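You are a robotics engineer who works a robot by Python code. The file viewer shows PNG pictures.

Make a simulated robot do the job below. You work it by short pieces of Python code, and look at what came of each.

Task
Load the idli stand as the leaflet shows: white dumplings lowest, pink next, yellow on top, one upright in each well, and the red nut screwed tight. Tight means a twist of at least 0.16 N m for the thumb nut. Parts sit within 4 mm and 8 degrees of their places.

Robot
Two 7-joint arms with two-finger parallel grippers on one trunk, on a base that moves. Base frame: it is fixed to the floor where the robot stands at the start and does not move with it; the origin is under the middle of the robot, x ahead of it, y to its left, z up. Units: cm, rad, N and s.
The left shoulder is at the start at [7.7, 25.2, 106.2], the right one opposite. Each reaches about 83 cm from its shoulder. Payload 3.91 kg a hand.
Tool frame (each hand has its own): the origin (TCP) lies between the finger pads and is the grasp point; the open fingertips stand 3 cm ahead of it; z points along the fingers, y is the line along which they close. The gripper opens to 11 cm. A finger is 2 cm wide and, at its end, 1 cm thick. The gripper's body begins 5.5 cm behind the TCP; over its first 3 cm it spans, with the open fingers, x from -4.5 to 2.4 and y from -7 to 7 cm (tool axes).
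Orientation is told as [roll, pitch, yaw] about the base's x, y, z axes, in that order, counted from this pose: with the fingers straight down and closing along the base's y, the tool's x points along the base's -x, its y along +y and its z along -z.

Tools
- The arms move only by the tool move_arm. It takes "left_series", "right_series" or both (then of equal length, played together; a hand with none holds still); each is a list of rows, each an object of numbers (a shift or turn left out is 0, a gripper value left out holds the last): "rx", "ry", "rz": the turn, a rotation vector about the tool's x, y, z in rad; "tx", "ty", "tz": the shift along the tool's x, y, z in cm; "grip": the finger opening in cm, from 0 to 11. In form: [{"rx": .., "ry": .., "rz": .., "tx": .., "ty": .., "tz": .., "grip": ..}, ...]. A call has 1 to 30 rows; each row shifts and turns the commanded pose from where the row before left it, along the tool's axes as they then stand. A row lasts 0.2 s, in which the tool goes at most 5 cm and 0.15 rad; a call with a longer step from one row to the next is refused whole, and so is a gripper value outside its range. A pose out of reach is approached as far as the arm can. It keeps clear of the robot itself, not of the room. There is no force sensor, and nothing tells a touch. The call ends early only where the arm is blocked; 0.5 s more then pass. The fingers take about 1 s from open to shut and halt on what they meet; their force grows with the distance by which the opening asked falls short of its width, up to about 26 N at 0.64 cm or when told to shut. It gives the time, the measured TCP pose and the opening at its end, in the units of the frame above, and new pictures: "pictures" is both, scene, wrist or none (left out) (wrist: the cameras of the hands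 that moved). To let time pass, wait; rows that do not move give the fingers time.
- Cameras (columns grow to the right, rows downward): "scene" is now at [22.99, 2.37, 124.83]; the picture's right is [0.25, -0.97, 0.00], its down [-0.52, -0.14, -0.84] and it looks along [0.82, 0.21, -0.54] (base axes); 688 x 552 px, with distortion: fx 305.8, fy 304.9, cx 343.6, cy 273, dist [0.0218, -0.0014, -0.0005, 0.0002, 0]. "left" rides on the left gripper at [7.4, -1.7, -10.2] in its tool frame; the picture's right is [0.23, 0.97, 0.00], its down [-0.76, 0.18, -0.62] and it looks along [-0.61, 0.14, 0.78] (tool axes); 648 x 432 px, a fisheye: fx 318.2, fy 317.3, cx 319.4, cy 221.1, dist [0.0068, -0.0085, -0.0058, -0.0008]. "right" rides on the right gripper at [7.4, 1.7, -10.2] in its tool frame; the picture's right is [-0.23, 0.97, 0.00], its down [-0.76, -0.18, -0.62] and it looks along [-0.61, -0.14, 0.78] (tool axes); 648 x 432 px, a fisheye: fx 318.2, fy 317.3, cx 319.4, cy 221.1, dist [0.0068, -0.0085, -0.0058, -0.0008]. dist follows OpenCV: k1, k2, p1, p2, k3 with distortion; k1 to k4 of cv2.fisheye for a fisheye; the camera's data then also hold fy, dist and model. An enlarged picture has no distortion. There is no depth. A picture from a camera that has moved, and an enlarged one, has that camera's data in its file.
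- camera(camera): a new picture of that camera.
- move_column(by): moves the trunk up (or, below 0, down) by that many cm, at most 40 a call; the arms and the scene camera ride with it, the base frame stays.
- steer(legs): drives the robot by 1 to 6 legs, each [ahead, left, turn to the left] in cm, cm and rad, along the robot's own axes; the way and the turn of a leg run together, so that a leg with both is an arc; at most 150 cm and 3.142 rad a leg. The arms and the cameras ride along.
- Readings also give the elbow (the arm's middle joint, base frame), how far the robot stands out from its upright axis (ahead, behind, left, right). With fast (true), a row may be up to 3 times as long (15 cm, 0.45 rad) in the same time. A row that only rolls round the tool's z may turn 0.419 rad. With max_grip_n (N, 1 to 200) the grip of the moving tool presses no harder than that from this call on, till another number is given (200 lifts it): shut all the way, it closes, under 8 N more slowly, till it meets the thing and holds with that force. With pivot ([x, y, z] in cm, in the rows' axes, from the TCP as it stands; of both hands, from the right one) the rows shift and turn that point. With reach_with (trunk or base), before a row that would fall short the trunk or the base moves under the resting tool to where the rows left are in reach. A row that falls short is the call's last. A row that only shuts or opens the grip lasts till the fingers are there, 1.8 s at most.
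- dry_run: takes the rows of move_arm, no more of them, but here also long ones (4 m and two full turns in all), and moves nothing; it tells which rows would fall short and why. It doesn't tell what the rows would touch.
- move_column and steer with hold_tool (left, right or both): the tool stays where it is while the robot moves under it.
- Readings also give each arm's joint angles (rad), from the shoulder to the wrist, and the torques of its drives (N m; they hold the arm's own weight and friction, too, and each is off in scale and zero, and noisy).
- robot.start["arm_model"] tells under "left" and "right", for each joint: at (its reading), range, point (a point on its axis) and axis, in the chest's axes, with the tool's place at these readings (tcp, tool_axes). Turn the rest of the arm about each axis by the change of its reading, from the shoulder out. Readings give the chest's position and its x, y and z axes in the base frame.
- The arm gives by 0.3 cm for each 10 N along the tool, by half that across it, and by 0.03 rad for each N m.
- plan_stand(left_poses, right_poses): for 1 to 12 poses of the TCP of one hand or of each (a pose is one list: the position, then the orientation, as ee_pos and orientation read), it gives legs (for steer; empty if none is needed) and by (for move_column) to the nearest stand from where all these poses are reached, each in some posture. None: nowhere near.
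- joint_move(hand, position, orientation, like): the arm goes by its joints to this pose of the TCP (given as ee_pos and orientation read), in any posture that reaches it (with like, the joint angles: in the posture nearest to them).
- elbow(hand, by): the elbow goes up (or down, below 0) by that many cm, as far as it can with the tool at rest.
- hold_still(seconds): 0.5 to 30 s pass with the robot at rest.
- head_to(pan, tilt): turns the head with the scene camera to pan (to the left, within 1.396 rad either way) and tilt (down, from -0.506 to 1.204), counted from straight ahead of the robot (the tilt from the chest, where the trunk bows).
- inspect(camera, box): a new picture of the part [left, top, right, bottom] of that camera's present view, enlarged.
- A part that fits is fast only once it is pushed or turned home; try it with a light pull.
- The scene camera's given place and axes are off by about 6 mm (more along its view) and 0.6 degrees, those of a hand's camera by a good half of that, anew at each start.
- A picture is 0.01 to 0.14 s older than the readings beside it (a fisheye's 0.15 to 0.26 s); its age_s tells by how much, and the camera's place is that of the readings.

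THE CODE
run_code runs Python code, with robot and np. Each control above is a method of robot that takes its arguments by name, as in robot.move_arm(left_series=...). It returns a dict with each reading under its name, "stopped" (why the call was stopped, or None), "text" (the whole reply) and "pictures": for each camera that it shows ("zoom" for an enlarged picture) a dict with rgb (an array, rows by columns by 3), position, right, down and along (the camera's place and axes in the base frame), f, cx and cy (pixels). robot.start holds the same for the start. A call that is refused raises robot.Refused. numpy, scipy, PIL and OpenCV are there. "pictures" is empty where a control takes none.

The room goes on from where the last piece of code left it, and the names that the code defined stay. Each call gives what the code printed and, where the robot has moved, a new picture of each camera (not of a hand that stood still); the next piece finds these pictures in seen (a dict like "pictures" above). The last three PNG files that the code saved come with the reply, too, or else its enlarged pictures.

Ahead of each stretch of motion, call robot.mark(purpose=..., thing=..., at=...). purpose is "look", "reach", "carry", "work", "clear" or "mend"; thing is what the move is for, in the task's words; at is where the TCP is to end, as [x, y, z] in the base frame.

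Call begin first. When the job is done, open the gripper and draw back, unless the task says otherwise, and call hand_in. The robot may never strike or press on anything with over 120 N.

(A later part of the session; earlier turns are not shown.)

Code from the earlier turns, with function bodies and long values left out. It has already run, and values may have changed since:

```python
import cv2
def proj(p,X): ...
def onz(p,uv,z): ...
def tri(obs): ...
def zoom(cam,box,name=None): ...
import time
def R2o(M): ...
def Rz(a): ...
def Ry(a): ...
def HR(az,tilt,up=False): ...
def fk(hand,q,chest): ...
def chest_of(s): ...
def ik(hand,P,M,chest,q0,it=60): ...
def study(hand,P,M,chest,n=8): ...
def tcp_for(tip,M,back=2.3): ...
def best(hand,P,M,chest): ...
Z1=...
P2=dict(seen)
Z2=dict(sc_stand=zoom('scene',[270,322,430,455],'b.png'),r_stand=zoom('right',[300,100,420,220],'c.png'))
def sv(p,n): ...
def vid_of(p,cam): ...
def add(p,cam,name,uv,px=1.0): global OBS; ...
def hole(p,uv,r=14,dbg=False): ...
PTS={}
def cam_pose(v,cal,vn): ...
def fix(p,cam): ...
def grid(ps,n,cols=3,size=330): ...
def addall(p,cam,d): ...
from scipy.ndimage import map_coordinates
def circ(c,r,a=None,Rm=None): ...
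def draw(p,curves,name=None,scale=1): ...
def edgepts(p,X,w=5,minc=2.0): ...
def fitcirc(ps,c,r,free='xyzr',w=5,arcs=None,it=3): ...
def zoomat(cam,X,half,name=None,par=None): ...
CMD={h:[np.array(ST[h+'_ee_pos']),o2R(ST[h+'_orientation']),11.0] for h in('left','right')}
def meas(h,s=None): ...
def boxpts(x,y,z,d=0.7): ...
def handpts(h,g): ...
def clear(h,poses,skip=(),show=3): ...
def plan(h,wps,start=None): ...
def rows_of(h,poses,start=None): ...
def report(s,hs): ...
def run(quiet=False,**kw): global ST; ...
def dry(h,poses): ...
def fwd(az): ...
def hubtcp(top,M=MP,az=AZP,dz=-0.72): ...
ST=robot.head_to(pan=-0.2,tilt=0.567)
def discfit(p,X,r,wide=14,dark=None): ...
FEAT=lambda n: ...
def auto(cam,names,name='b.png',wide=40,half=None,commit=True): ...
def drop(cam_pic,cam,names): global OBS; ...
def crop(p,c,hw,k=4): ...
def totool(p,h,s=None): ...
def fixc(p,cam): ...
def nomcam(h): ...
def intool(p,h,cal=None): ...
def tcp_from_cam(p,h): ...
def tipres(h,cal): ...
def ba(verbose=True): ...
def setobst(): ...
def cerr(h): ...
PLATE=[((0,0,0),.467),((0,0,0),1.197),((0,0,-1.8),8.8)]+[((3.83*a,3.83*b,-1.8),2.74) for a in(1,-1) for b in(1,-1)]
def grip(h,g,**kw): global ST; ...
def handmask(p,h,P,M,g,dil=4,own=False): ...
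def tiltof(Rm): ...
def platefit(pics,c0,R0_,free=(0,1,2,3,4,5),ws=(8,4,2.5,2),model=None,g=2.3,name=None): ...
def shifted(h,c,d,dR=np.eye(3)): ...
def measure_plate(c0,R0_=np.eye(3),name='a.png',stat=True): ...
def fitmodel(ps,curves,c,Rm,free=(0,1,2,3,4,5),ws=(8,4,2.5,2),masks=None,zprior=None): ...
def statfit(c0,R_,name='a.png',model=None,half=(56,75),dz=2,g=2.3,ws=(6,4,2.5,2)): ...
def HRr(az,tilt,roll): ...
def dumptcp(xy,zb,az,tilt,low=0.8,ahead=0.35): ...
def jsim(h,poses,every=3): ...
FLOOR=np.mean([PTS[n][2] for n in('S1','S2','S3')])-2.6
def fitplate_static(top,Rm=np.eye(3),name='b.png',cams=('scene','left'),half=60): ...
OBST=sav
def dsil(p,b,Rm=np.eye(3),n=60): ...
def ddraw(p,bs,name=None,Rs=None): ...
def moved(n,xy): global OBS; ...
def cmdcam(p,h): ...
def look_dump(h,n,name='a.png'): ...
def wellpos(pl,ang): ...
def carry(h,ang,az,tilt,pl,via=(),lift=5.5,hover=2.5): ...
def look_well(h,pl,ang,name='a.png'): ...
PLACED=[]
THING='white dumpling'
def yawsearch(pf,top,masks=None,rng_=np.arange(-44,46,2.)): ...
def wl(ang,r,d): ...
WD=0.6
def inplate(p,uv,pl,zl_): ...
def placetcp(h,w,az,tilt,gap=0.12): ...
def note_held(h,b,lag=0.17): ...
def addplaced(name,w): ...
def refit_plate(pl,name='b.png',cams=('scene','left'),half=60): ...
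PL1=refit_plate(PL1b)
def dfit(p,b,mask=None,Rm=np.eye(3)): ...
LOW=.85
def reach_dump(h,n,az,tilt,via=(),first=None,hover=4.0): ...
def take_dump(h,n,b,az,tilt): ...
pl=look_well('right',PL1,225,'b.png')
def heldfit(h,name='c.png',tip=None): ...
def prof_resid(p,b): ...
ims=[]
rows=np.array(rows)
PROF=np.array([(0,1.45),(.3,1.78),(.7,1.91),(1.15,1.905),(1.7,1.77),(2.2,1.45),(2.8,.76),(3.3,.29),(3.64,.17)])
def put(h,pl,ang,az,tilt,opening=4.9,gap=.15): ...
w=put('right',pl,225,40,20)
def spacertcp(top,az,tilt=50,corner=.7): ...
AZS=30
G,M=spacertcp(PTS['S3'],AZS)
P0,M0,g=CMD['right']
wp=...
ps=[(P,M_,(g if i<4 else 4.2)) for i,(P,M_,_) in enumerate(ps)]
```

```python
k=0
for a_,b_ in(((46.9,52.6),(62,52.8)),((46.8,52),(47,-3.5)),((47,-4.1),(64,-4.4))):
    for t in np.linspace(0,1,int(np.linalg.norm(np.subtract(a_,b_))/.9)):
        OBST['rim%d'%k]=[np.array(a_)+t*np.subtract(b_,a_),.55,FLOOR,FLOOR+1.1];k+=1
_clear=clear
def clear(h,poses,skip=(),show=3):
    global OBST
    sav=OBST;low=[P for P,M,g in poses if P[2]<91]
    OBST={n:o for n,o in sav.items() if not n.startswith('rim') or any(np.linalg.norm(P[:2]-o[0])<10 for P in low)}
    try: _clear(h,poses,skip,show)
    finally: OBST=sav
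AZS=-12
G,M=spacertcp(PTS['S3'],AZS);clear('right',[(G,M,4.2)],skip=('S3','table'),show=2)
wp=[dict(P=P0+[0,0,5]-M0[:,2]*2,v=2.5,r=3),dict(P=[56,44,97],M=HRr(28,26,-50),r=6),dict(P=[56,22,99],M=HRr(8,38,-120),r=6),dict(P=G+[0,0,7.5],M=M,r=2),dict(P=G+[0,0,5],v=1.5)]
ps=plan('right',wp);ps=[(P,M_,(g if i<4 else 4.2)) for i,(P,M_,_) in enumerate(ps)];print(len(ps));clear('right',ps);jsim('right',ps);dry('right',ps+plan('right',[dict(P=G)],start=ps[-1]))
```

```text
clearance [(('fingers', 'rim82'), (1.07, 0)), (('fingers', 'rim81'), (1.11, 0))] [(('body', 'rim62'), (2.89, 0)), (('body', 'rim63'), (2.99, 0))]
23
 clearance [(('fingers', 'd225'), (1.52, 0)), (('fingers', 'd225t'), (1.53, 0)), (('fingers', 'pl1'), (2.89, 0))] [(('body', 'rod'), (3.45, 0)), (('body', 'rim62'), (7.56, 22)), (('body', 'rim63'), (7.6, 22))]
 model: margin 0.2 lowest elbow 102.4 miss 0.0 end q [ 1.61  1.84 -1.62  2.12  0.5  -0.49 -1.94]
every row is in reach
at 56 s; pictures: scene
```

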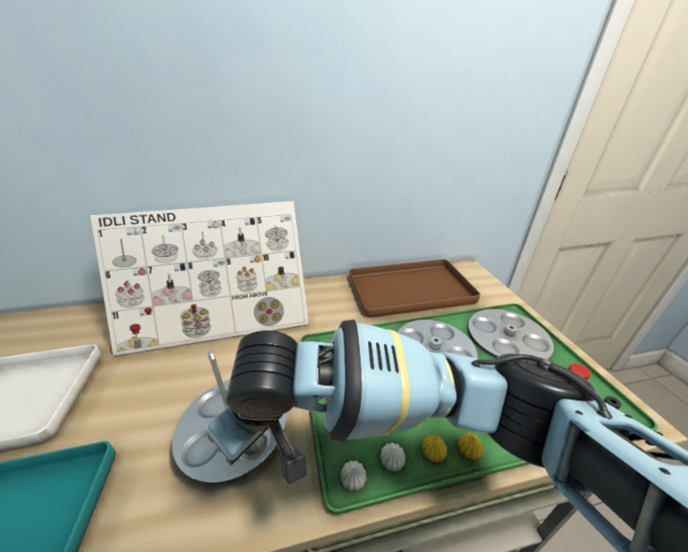

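```python
robot.mark(purpose='reach',thing='spacer',at=G.round(1).tolist())
s=run(right=ps);time.sleep(.3)
r2=auto('scene',['S1','H2','H3'],'c.png',wide=8)
PL1=refit_plate(PL1)
zts=zoomat('scene',PTS['RT'],54);i3,f3=crop(zts,proj(fix(zts,'scene'),PTS['RT']),33,6)
ztl=zoomat('left',PTS['RT'],54);i2,f2=crop(ztl,proj(fix(ztl,'left'),PTS['RT']),33,6)
sv(np.hstack([i2,i3]),'a.png')
for az in(-60,-45,-30,-15):
    for n in('W1','W2'):
        P,M=dumptcp(PTS[n],FLOOR,az,20,low=LOW);print(n,az,end='');clear('left',[(P,M,5.6)],skip=(n,n+'t','table'),show=1)
G,M=dumptcp(PTS['W1'],FLOOR,-30,20,low=LOW)
ps=plan('left',[dict(P=[44,72,106],M=HR(-15,10),r=10),dict(P=G+[0,0,7],M=M,r=2),dict(P=G+[0,0,4],v=1.5)]);ps=[(P,M_,5.6) for P,M_,g in ps]
print(len(ps));clear('left',ps);jsim('left',ps);dry('left',ps)
```

```text
right t 60.6 stopped None pos [50.24  0.7  90.56] err [ 0.043 -0.161 -0.086] rot err [ 0.138  0.65  -0.153] grip 4.25 
  q [1.576, 1.847, -1.592, 2.117, 0.51, -0.482, -1.941] elbow [8.96, -1.29, 116.32] tq [5.77, 5.12, 6.6, -0.39, -0.16, 0.19, 0.24]
plate [61.985 65.873 86.586] (array([-0.2 , -0.23]), np.float64(-6.5)) ([922, 790], 0.24, 0.98)
W1 -60 clearance [(('fingers', 'rim22'), (-0.25, 0))] [(('body', 'pl1'), (6.82, 0))]
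W2 -60 clearance [(('fingers', 'rim29'), (0.77, 0))] [(('body', 'W1t'), (4.85, 0))]
W1 -45 clearance [(('fingers', 'rim23'), (0.2, 0))] [(('body', 'pl1'), (7.26, 0))]
W2 -45 clearance [(('fingers', 'rim30'), (1.24, 0))] [(('body', 'W1t'), (4.76, 0))]
W1 -30 clearance [(('fingers', 'rim5'), (0.57, 0))] [(('body', 'W2t'), (7.23, 0))]
W2 -30 clearance [(('fingers', 'Y1'), (0.92, 0))] [(('body', 'W1t'), (4.76, 0))]
W1 -15 clearance [(('fingers', 'rim4'), (0.33, 0))] [(('body', 'W2t'), (6.72, 0))]
W2 -15 clearance [(('fingers', 'Y1'), (0.95, 0))] [(('body', 'W1t'), (4.83, 0))]
18
 clearance [(('fingers', 'W1t'), (2.29, 17)), (('fingers', 'W1'), (2.97, 17)), (('fingers', 'W2t'), (2.99, 17))] [(('body', 'rod'), (9.15, 12)), (('body', 'W1t'), (9.49, 17)), (('body', 'W1'), (10.68, 17))]
 model: margin 0.02 lowest elbow 113.0 miss 20.68 end q [-1.13  2.55  1.46  2.06  1.1  -1.43  1.45]
left hand would fall short: row 11, 12, 13, 14, 15, 16, 17 (row 11: joint 2 at its end (1 is at the shoulder); short by 1.1 cm and 0.017 rad; another posture of the arm reaches the last pose; with reach_with the robot looks for a place from which the rows are in reach)
at 61 s; pictures: scene, right, c.png, b.png, a.png
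```

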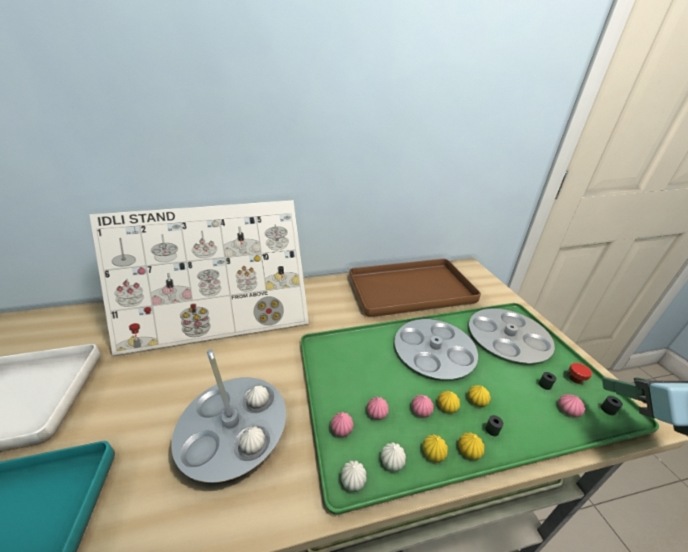

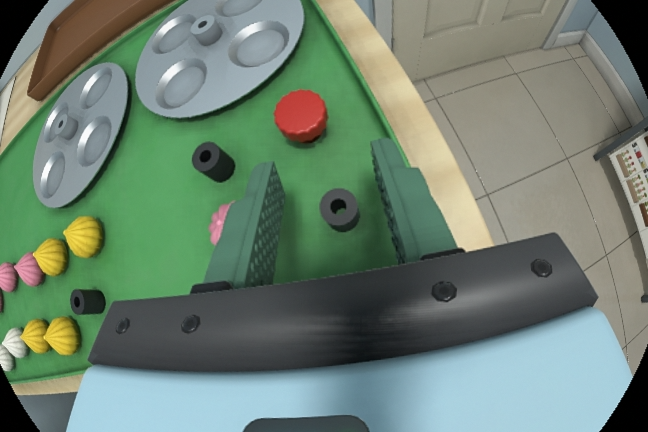

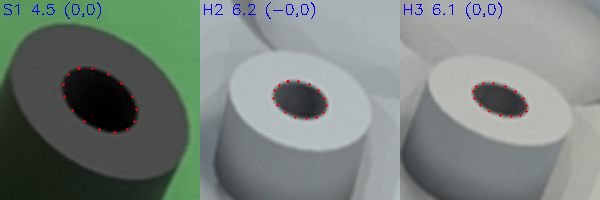

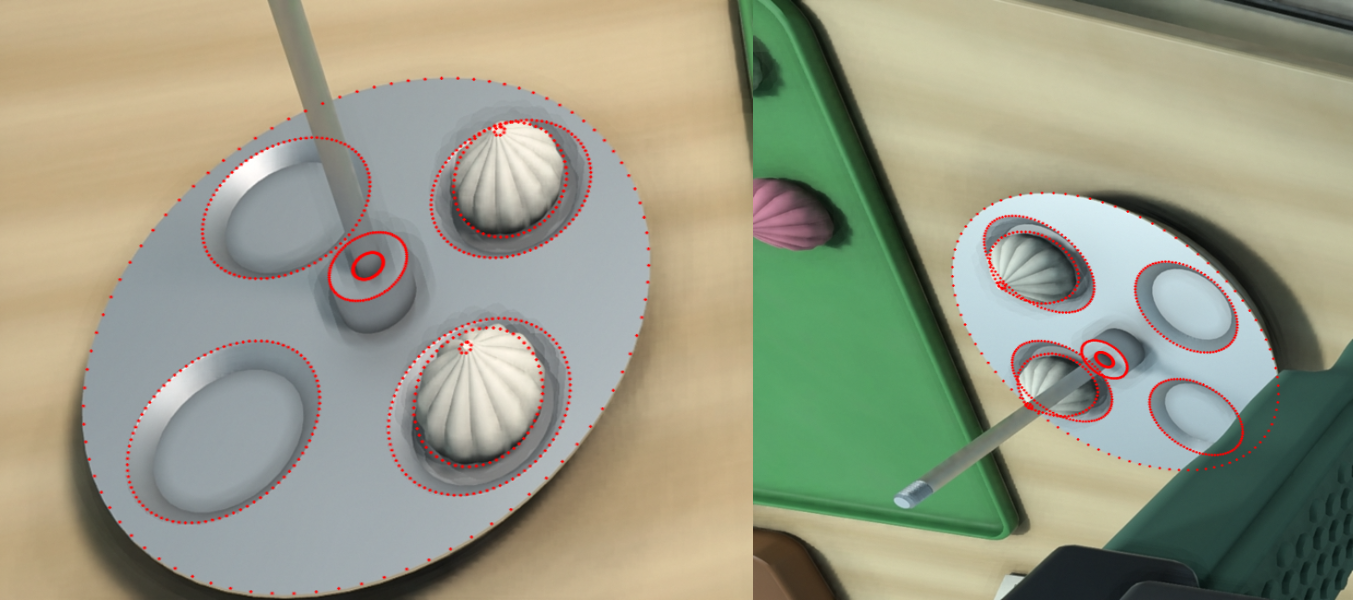

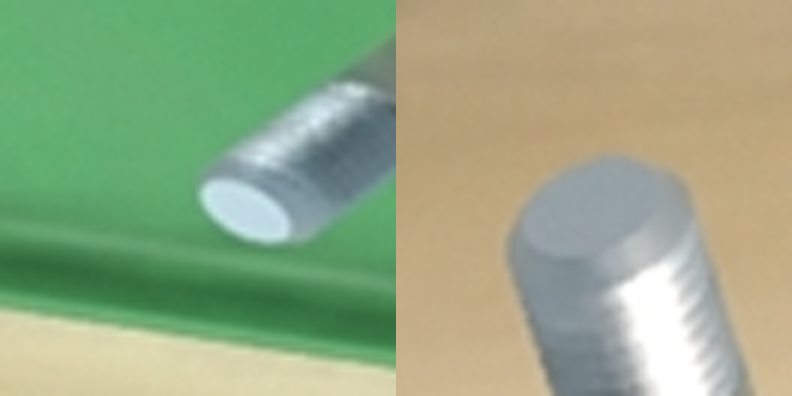

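```python
rt,e=tri([(fix(ztl,'left'),f2((245,209))),(fix(zts,'scene'),f3((594-396,207)))]);print('rod tip',rt,e,rt-PTS['RT'])
G,M=dumptcp(PTS['W1'],FLOOR,-30,20,low=LOW);ch=chest_of(ST);q0=np.array(ST['left_joint angles'])
for goal,Mg in((G+[0,0,10],M),(np.array([45,66,106.]),HR(-20,15))):
    q1,e,er,pts=ik('left',goal,Mg,ch,[1.85,0,-1.55,1.7,.9,-1.4,1.2]);print(goal,q1,e,pts[3])
    ps=[]
    for u in np.linspace(0,1,11):
        p,m,pts,_=fk('left',q0+u*(q1-q0),ch);ps.append((p,m,11));print(p.round(0),m[:,2].round(2),'wrist',pts[5].round(0),'elbow',pts[3].round(0))
    clear('left',ps)
```

```text
rod tip [ 61.962  65.806 101.225] [0.01, 0.01] [ 0.179  0.082 -0.195]
[50.128 48.261 96.264] [ 2.094  0.105 -1.622  1.901  1.276 -1.413  1.314] 2.929642751054232e-14 [ 48.559  82.061 115.89 ]
[ 40. 100. 122.] [ 0.  0. -1.] wrist [ 40. 100. 141.] elbow [ 12. 110. 131.]
[ 42. 103. 117.] [ 0.04 -0.14 -0.99] wrist [ 41. 105. 135.] elbow [ 13. 113. 125.]
[ 45. 102. 111.] [ 0.06 -0.26 -0.96] wrist [ 44. 107. 130.] elbow [ 16. 115. 119.]
[ 48.  99. 106.] [ 0.06 -0.36 -0.93] wrist [ 47. 106. 124.] elbow [ 20. 115. 113.]
[ 52.  93. 103.] [ 0.04 -0.42 -0.91] wrist [ 51. 101. 120.] elbow [ 25. 113. 109.]
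[ 55.  86. 100.] [ 0.02 -0.44 -0.9 ] wrist [ 55.  94. 117.] elbow [ 31. 110. 107.]
[57. 77. 99.] [ 0.   -0.43 -0.9 ] wrist [ 57.  85. 116.] elbow [ 36. 106. 106.]
[57. 69. 99.] [ 0.01 -0.38 -0.92] wrist [ 56.  76. 116.] elbow [ 41. 101. 107.]
[55. 60. 98.] [ 0.07 -0.32 -0.95] wrist [ 54.  66. 116.] elbow [ 45.  95. 109.]
[53. 54. 98.] [ 0.16 -0.24 -0.96] wrist [ 50.  58. 116.] elbow [ 48.  89. 112.]
[50. 48. 96.] [ 0.3  -0.17 -0.94] wrist [ 44.  52. 114.] elbow [ 49.  82. 116.]
 clearance [(('fingers', 'rod'), (3.25, 8)), (('fingers', 'd225t'), (6.04, 8)), (('fingers', 'd225'), (7.33, 8))] [(('body', 'rod'), (1.41, 8)), (('body', 'd225t'), (13.8, 9)), (('body', 'd225'), (15.14, 9))]
[ 45.  66. 106.] [ 2.326  0.617 -1.476  2.337  1.669 -1.547  1.395] 7.105427357601002e-15 [ 42.877  98.401 122.633]
[ 40. 100. 122.] [ 0.  0. -1.] wrist [ 40. 100. 141.] elbow [ 12. 110. 131.]
[ 40. 101. 118.] [ 0.04 -0.11 -0.99] wrist [ 40. 104. 137.] elbow [ 12. 113. 126.]
[ 42. 101. 114.] [ 0.06 -0.2  -0.98] wrist [ 41. 105. 133.] elbow [ 14. 114. 121.]
[ 43.  98. 111.] [ 0.07 -0.28 -0.96] wrist [ 42. 104. 129.] elbow [ 16. 115. 117.]
[ 46.  94. 109.] [ 0.07 -0.34 -0.94] wrist [ 44. 101. 127.] elbow [ 20. 115. 114.]
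[ 47.  89. 108.] [ 0.06 -0.36 -0.93] wrist [ 46.  96. 126.] elbow [ 24. 114. 112.]
[ 48.  84. 107.] [ 0.06 -0.36 -0.93] wrist [ 47.  91. 125.] elbow [ 29. 112. 112.]
[ 48.  78. 107.] [ 0.07 -0.33 -0.94] wrist [ 47.  84. 125.] elbow [ 34. 109. 113.]
[ 48.  73. 107.] [ 0.1  -0.27 -0.96] wrist [ 46.  78. 125.] elbow [ 38. 106. 115.]
[ 46.  69. 107.] [ 0.16 -0.19 -0.97] wrist [ 43.  73. 125.] elbow [ 41. 103. 118.]
[ 45.  66. 106.] [ 0.24 -0.09 -0.97] wrist [ 40.  68. 124.] elbow [ 43.  98. 123.]
 clearance [(('fingers', 'rod'), (13.86, 10)), (('fingers', 'd225t'), (19.05, 10)), (('fingers', 'pl1'), (19.29, 10))] [(('body', 'rod'), (16.61, 9)), (('body', 'd225t'), (26.19, 10)), (('body', 'd225'), (27.4, 10))]
at 61 s; pictures: none, as the robot has not moved
```

```python
zw=zoom('left',[330,0,490,160],'a.png');zwf=fix(zw,'left')
draw(zwf,[np.c_[np.linspace(20,50,30),np.full(30,y),np.zeros(30)] for y in(124,128)]+[np.c_[np.linspace(44,60,20),np.full(20,122.8),np.full(20,82)]],'a.png')
zw2=fix(zoom('scene',[0,150,150,330],'b.png'),'scene')
p2=fix(P2['scene'],'scene');print('corner of the walls',onz(p2,(199,256),82),'table corner',onz(p2,[(0,402),(100,326)],82))
```

```text
corner of the walls [105.65  126.951  82.   ] table corner [[ 49.028 127.747  82.   ]
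 [ 69.722 128.367  82.   ]]
at 61 s; pictures: a.png, b.png
```

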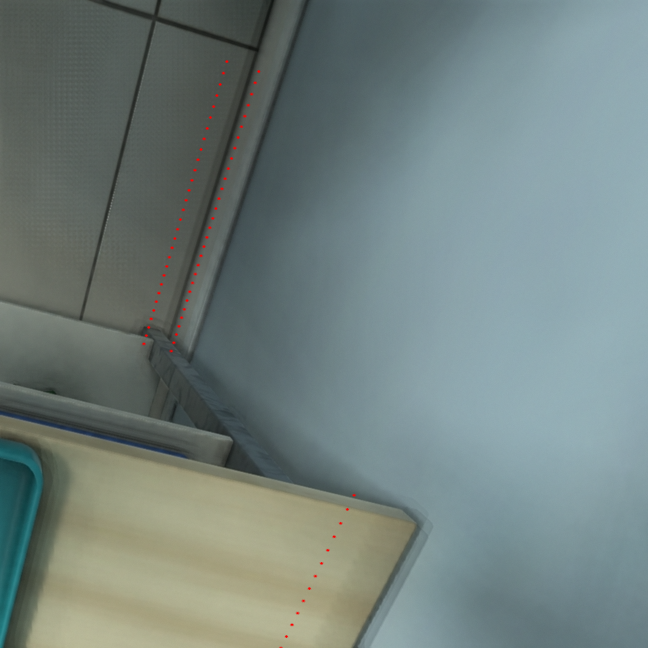

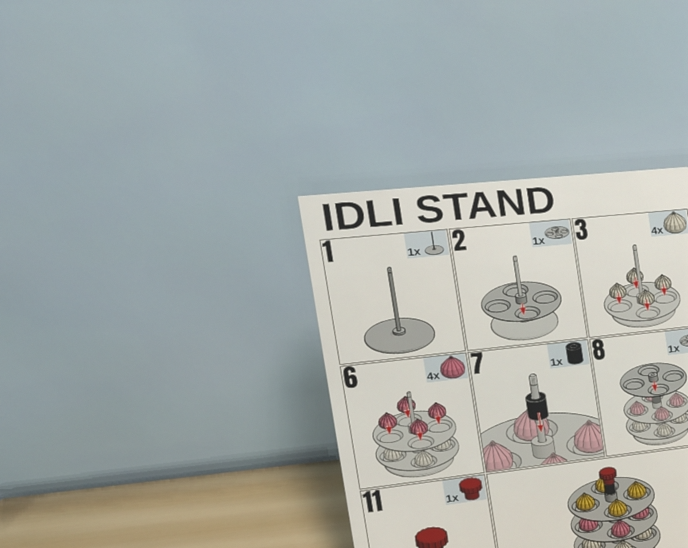

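```python
PL1=(np.array([61.82,65.76,86.78]),Rz(-6.5));OBST['pl1'][3]=85.0
goal,Mg=np.array([45,66,106.]),HR(-20,15)
q1,e,er,pts=ik('left',goal,Mg,ch,[1.85,0,-1.55,1.7,.9,-1.4,1.2])
robot.mark(purpose='reach',thing='white dumpling',at=G.round(1).tolist())
ST=robot.joint_move(hand='left',position=goal.tolist(),orientation=R2o(Mg).tolist(),like=q1.tolist());CMD['left']=[goal.copy(),Mg.copy(),11.0];report(ST,['left'])
assert not ST['stopped']
ps=plan('left',[dict(P=G+[0,0,7.5],M=M,r=2),dict(P=G+[0,0,4],v=1.5)]);ps=[(P,M_,5.4) for P,M_,g in ps]
clear('left',ps);jsim('left',ps)
s=run(left=ps)
b,sc_=look_dump('left','W1')
```

```text
left t 66.8 stopped None pos [ 44.99  65.98 106.08] err [-0.01 -0.02  0.08] rot err [ 2.882 -3.385  4.105] grip 10.98 
  q [2.281, 0.609, -1.438, 2.337, 1.651, -1.585, 1.405] elbow [43.09, 98.05, 121.62] tq [9.57, -0.19, 3.91, -1.23, -0.5, 0.04, 0.02]
 clearance [(('fingers', 'W1t'), (2.21, 7)), (('fingers', 'W1'), (2.94, 7)), (('fingers', 'W2t'), (3.03, 7))] [(('body', 'W1t'), (9.49, 7)), (('body', 'rod'), (10.06, 2)), (('body', 'W1'), (10.68, 7))]
 model: margin 0.23 lowest elbow 112.8 miss 0.0 end q [ 2.    0.09 -1.73  1.88  1.15 -1.33  1.34]
left t 68.9 stopped None pos [50.16 48.26 90.17] err [ 0.032 -0.001 -0.094] rot err [-2.776 -2.941  2.255] grip 5.43 
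  q [2.021, 0.096, -1.742, 1.885, 1.159, -1.319, 1.353] elbow [48.66, 81.73, 112.95] tq [11.28, 0.05, 4.97, 0.87, -0.62, 0.09, 0.04]
W1 found at [50.471 47.806 82.253] off [-0.034 -0.237] score (0.92, -0.03)
at 69 s; pictures: scene, left, a.png
```

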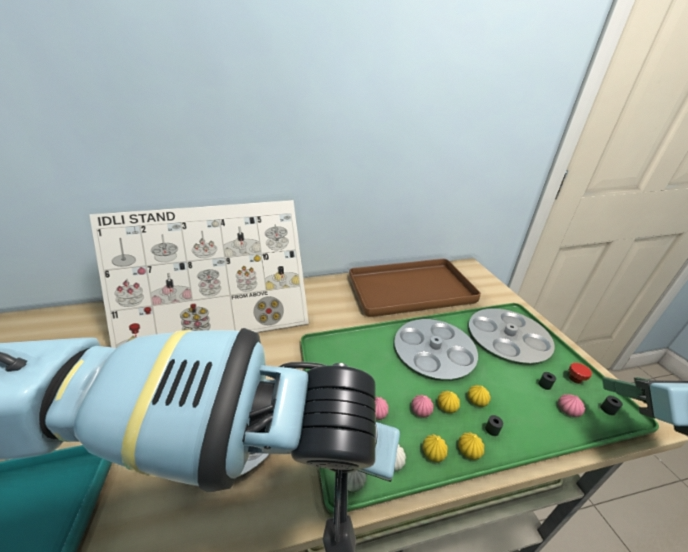

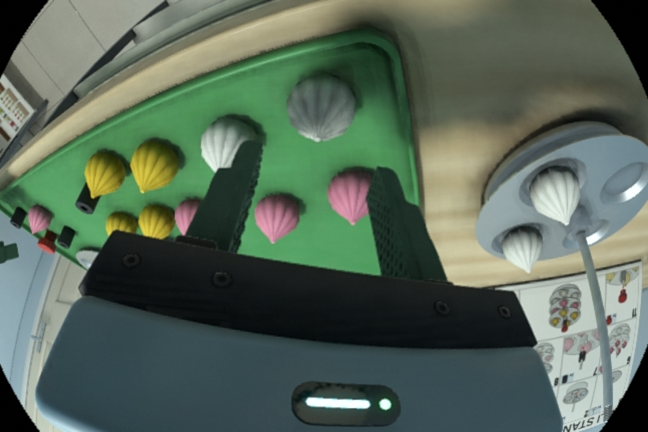

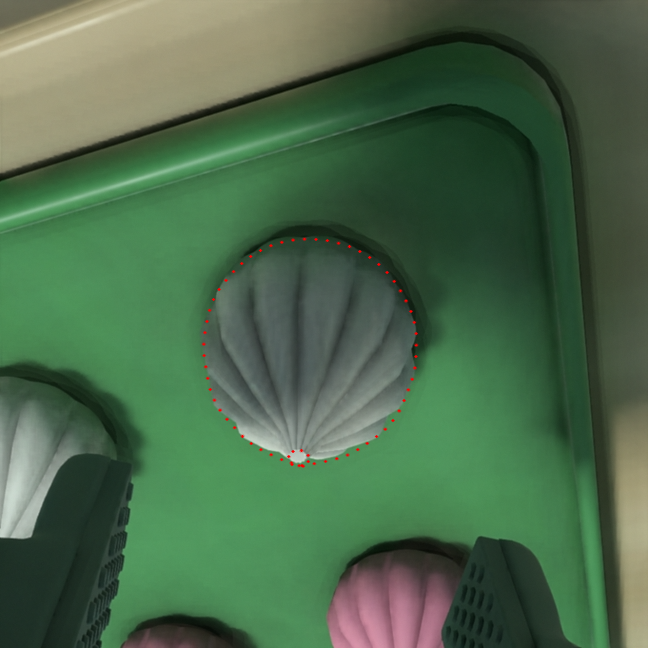

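```python
take_dump('left','W1',b,-30,20)
ps=carry('left',45,-98,20,PL1,via=[dict(P=[48,64,94],M=HR(-50,20),r=7),dict(P=[56,78,95],M=HR(-80,20),r=6)])
dry('left',ps)
```

```text
err [ 0.046  0.136 -0.034]
left grip 3.78 t 71.3 None
in hand [0.822 0.11  4.076] shift [ 0.215  0.003 -0.1  ] (0.54, -0.02)
 clearance [(('fingers', 'rod'), (2.35, 14)), (('fingers', 'pl1'), (2.95, 14)), (('fingers', 'd315'), (5.11, 14))] [(('body', 'rod'), (1.85, 14)), (('body', 'pl1'), (10.46, 14)), (('body', 'd225t'), (11.1, 14))]
 model: margin 0.25 lowest elbow 112.0 miss 0.0 end q [ 2.01  0.58 -1.69  1.43  1.85 -1.22 -0.92]
every row is in reach
at 71 s; pictures: scene, left, c.png
```

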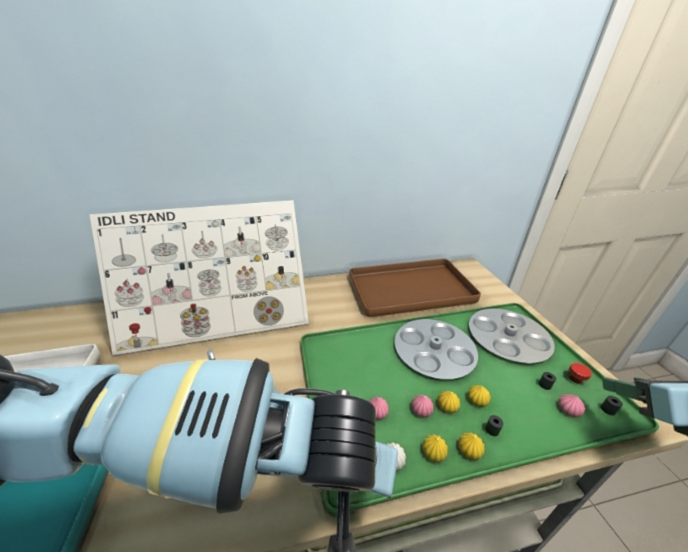

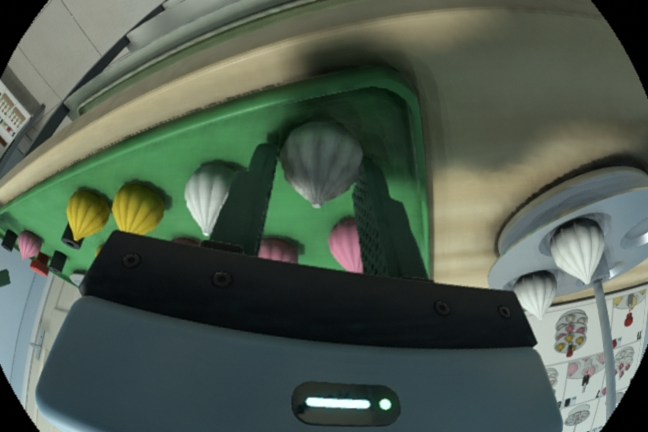

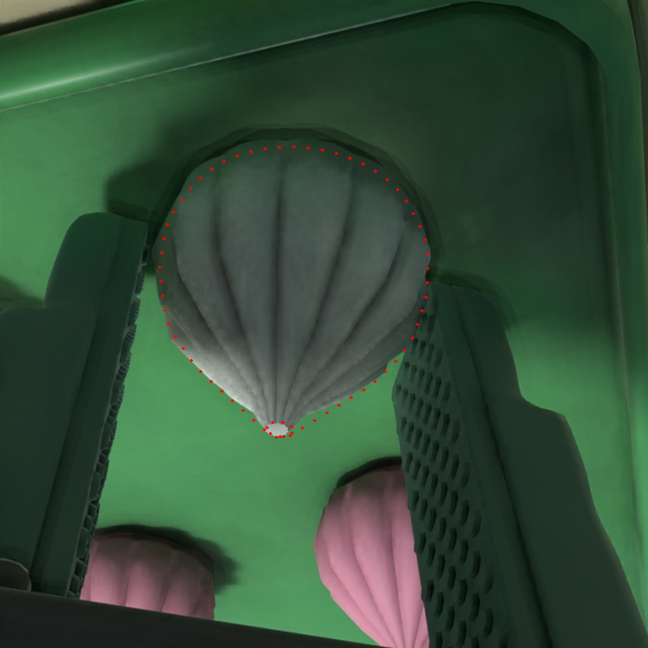

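```python
ST=robot.hold_still(seconds=.5);print(ST['left_grip_width'])
heldfit('left')
```

```text
3.78
in hand [ 1.084 -0.018  3.689] change (base axes) [-0.392  0.079  0.274] corner over bottom 0.68
at 72 s; pictures: scene, c.png
```

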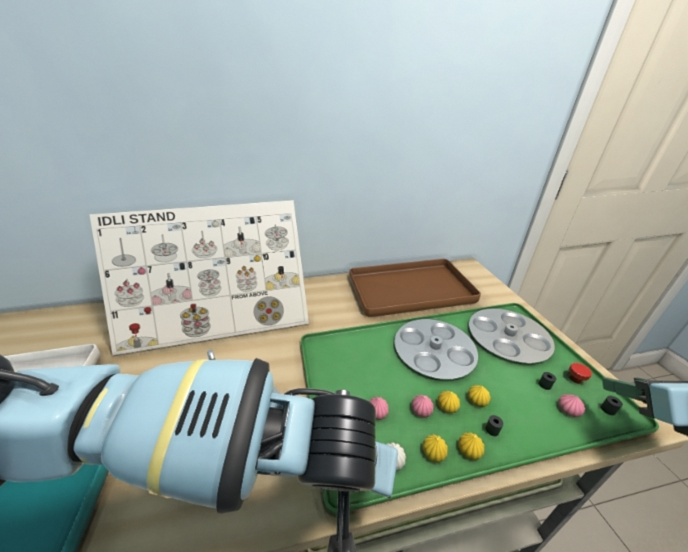

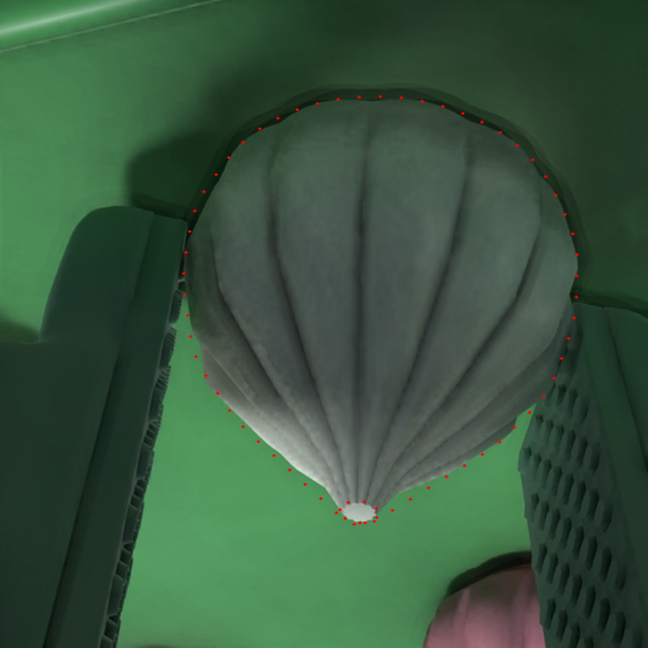

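```python
ps=carry('left',45,-98,20,PL1,via=[dict(P=[48,64,94],M=HR(-50,20),r=7),dict(P=[56,78,95],M=HR(-80,20),r=6)])
s=run(left=ps)
pl=look_well('left',PL1,45,'b.png')
heldfit('left')
```

```text
clearance [(('fingers', 'rod'), (2.03, 14)), (('fingers', 'pl1'), (2.68, 14)), (('fingers', 'd315'), (4.68, 14))] [(('body', 'rod'), (1.47, 14)), (('body', 'pl1'), (10.18, 14)), (('body', 'd225t'), (10.69, 14))]
 model: margin 0.24 lowest elbow 112.0 miss 0.0 end q [ 2.01  0.57 -1.69  1.42  1.85 -1.21 -0.92]
left t 75.7 stopped None pos [65.95 69.28 90.65] err [-0.163 -0.092 -0.187] rot err [3.427 2.369 0.401] grip 3.78 
  q [1.983, 0.56, -1.677, 1.412, 1.829, -1.218, -0.915] elbow [44.63, 96.79, 112.37] tq [14.34, 0.52, 5.11, 0.85, 0.28, 0.2, 0.04]
plate by hand camera [61.699 65.61  86.792] off [-0.121 -0.15   0.012] ([297], 0.23, 0.87)
in hand [ 1.052 -0.006  3.751] change (base axes) [ 0.004 -0.053 -0.047] corner over bottom 0.72
at 76 s; pictures: scene, left, b.png, c.png
```

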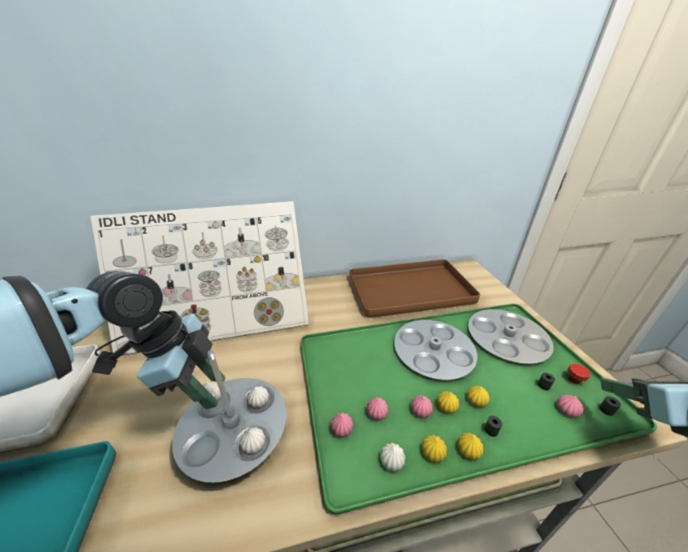

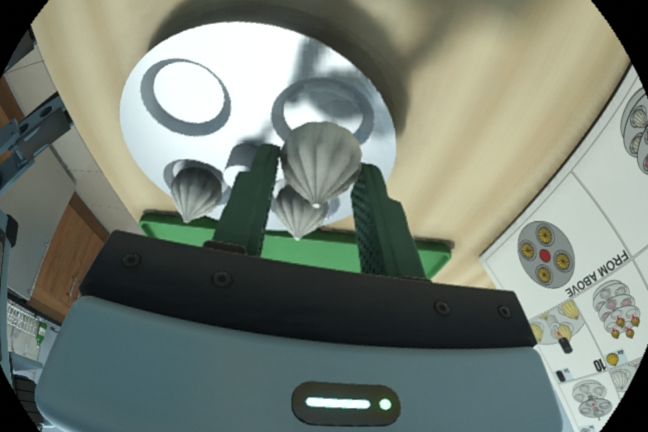

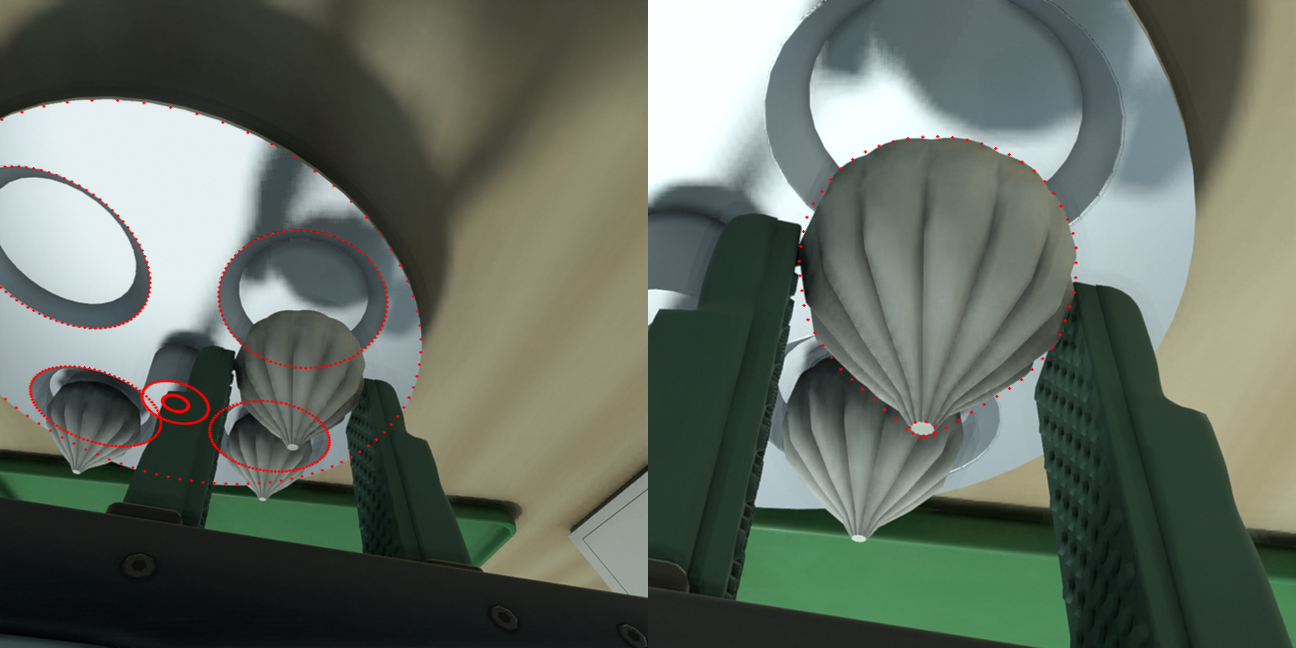

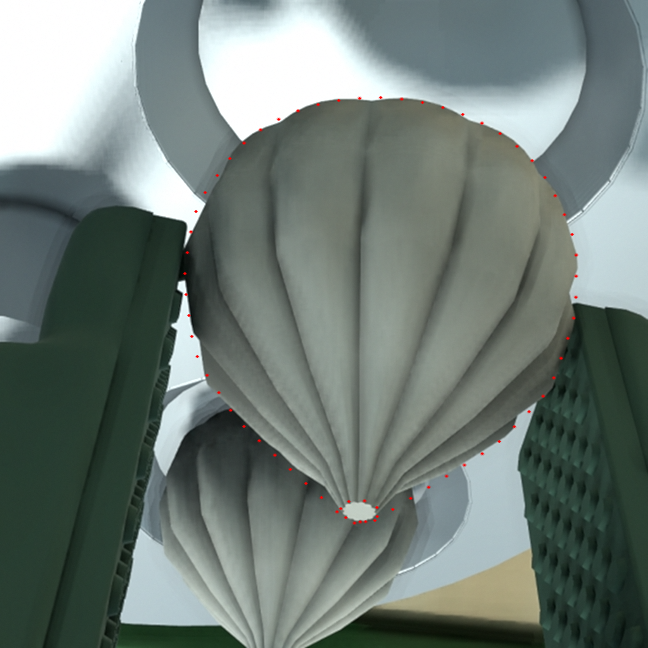

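```python
w=put('left',pl,45,-98,20,gap=.2)
```

```text
fingertip over plate 0.32
left grip 4.86 t 77.2 None
plate now [0.049 0.079 0.073] (array([-0.22,  0.32]), np.float64(-6.6)) ([282], 0.21, 0.98)
at 77 s; pictures: scene, left, a.png
```

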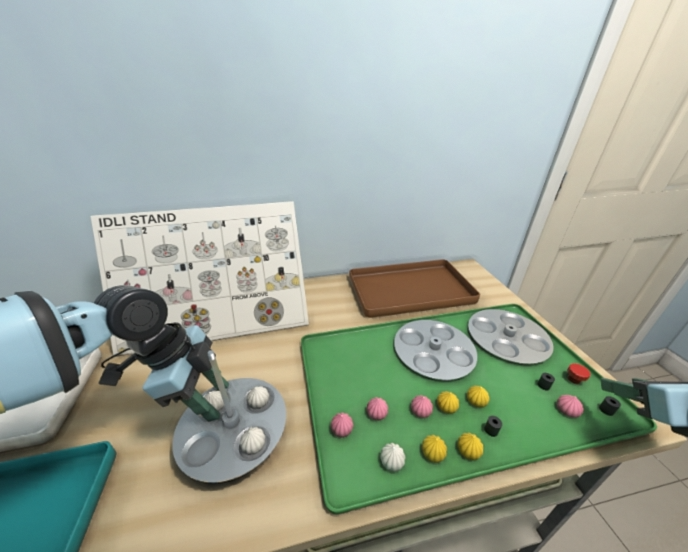

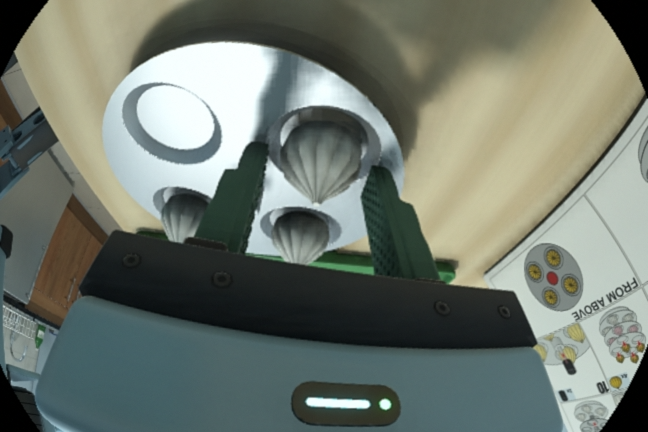

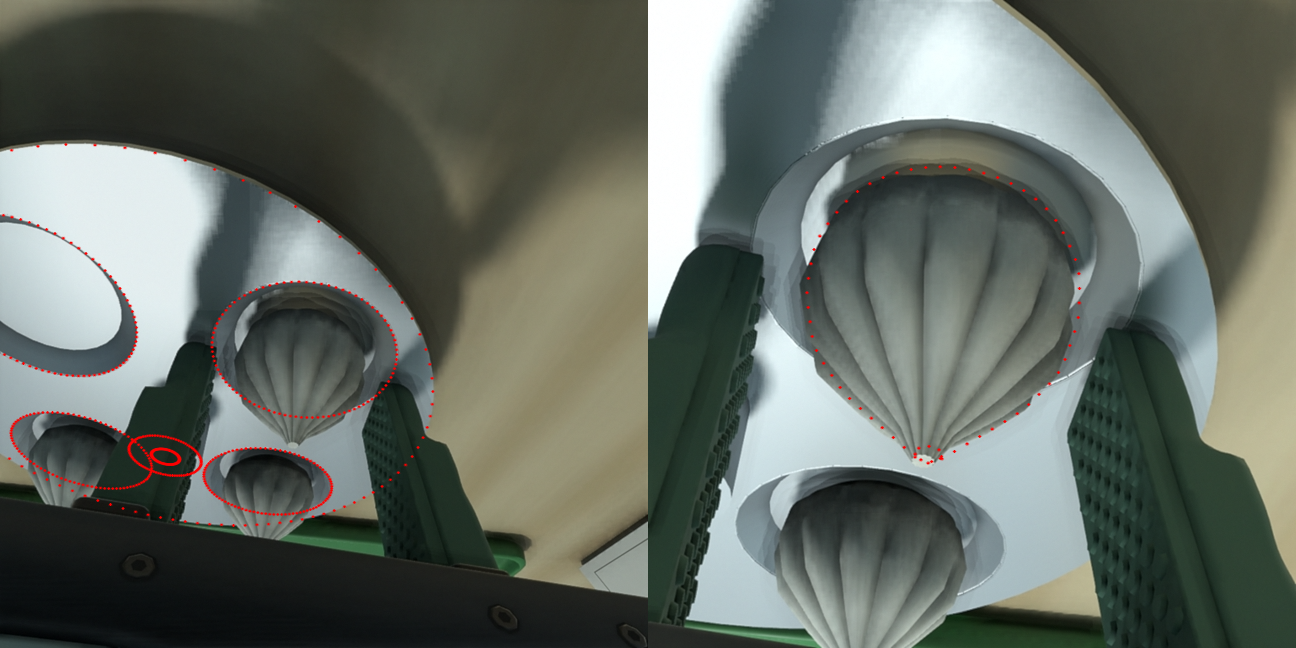

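```python
addplaced('d45',wellpos(PL1,45));LOW=.92
_dumptcp=dumptcp
def dumptcp(xy,zb,az,tilt,low=0.9,ahead=0.5): return _dumptcp(xy,zb,az,tilt,low,ahead)
for k in('d315','d225'):
    w_=wellpos(PL1,int(k[1:]));OBST[k][0]=w_[:2].copy();OBST[k+'t'][0]=w_[:2].copy()
PLACED=[wellpos(PL1,a_)-[0,0,WD] for a_ in(315,225,45)]
P0,M0,g=CMD['left']
ps=reach_dump('left','W2',-38,20,first=[dict(P=P0+[0,0,4.5]-M0[:,2]*3,v=2.5,r=3)],via=[dict(P=[56,78,96],M=HR(-80,20),r=6),dict(P=[48,64,96],M=HR(-50,20),r=7)])
s=run(left=ps)
b,sc_=look_dump('left','W2')
```

```text
clearance [(('fingers', 'd45'), (1.4, 0)), (('fingers', 'd45t'), (1.46, 0)), (('fingers', 'rod'), (2.08, 0))] [(('body', 'rod'), (1.7, 0)), (('body', 'd45t'), (8.05, 0)), (('body', 'd45'), (9.23, 0))]
 clearance [(('fingers', 'Y1'), (1.29, 0)), (('fingers', 'rim30'), (1.46, 0))] [(('body', 'P1t'), (6.54, 0)), (('body', 'Y1t'), (7.28, 0))]
 model: margin 0.24 lowest elbow 112.6 miss 0.0 end q [ 2.03 -0.08 -1.76  1.64  1.24 -1.23  1.15]
left t 81.2 stopped None pos [51.35 41.74 90.33] err [ 0.138  0.054 -0.004] rot err [ 1.641 -2.475 -2.748] grip 5.59 
  q [2.032, -0.079, -1.751, 1.646, 1.232, -1.237, 1.15] elbow [48.29, 75.99, 113.77] tq [11.35, 0.27, 5.1, 0.73, -0.54, 0.13, -0.06]
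W2 found at [51.446 41.273 82.253] off [-0.228 -0.053] score (0.96, -0.07)
at 81 s; pictures: scene, left, a.png
```

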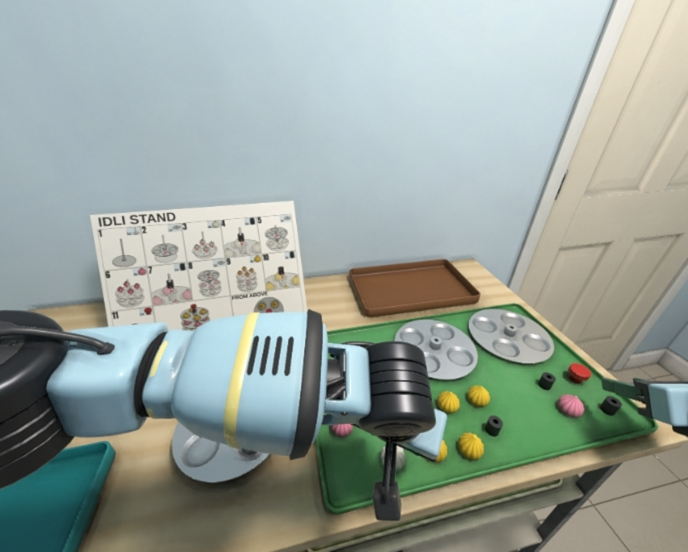

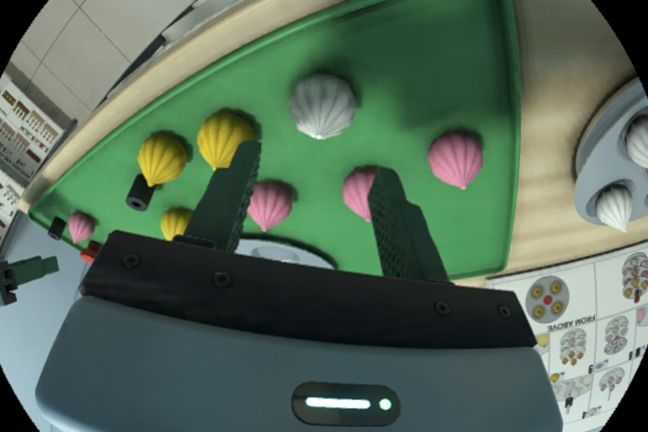

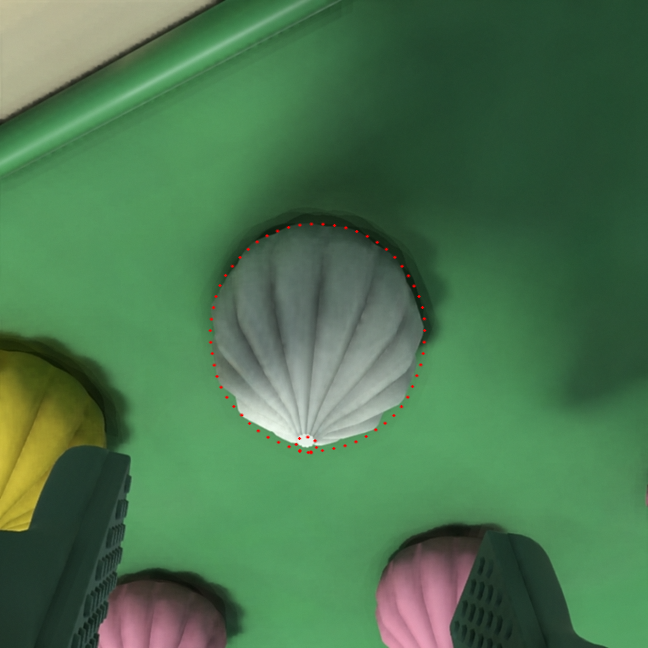

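```python
def take_dump(h,n,b,az,tilt):
    G,M=dumptcp(b,FLOOR,az,tilt,low=LOW)
    run(**{h:plan(h,[dict(P=G+[0,0,1],v=1.5),dict(P=G,v=1)])},quiet=True);e=meas(h)[0]-G;print('err',e)
    assert abs(e[2])<.55
    s=grip(h,0,max_grip_n=5);assert 3.3<s[h+'_grip_width']<4.1
    time.sleep(.25);note_held(h,b,lag=0);heldfit(h)
    for k in(n,n+'t'): del OBST[k]
take_dump('left','W2',b,-38,20)
ps=carry('left',135,-50,20,PL1,via=[dict(P=[49.5,61,94],r=7)])
s=run(left=ps)
pl=look_well('left',PL1,135,'b.png')
heldfit('left')
```

```text
err [-0.044  0.036 -0.004]
left grip 3.79 t 84.0 None
in hand [0.465 0.039 4.174] shift [ 0.343 -0.219  0.   ] (0.67, -0.03)
in hand [ 0.621 -0.007  3.937] change (base axes) [-0.208  0.105  0.169] corner over bottom 0.75
 clearance [(('fingers', 'pl1'), (2.75, 11)), (('fingers', 'd225'), (3.6, 11)), (('fingers', 'd45'), (3.62, 11))] [(('body', 'rod'), (3.44, 11)), (('body', 'd225t'), (10.05, 11)), (('body', 'd45t'), (10.07, 11))]
 model: margin 0.29 lowest elbow 112.9 miss 0.0 end q [ 2.09  0.78 -1.81  2.01  1.38 -1.05  0.41]
left t 87.3 stopped None pos [58.13 70.54 90.91] err [ 0.169 -0.05  -0.002] rot err [-0.397  2.124  3.982] grip 3.79 
  q [2.079, 0.778, -1.799, 2.0, 1.388, -1.056, 0.408] elbow [41.04, 103.15, 114.55] tq [11.1, -0.45, 5.05, 1.0, -0.29, 0.23, 0.03]
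plate by hand camera [61.828 65.737 86.812] off [ 0.008 -0.023  0.032] ([315], 0.24, 0.88)
in hand [ 0.591 -0.008  3.981] change (base axes) [ 0.027 -0.035 -0.031] corner over bottom 0.78
at 87 s; pictures: scene, left, b.png, c.png
```

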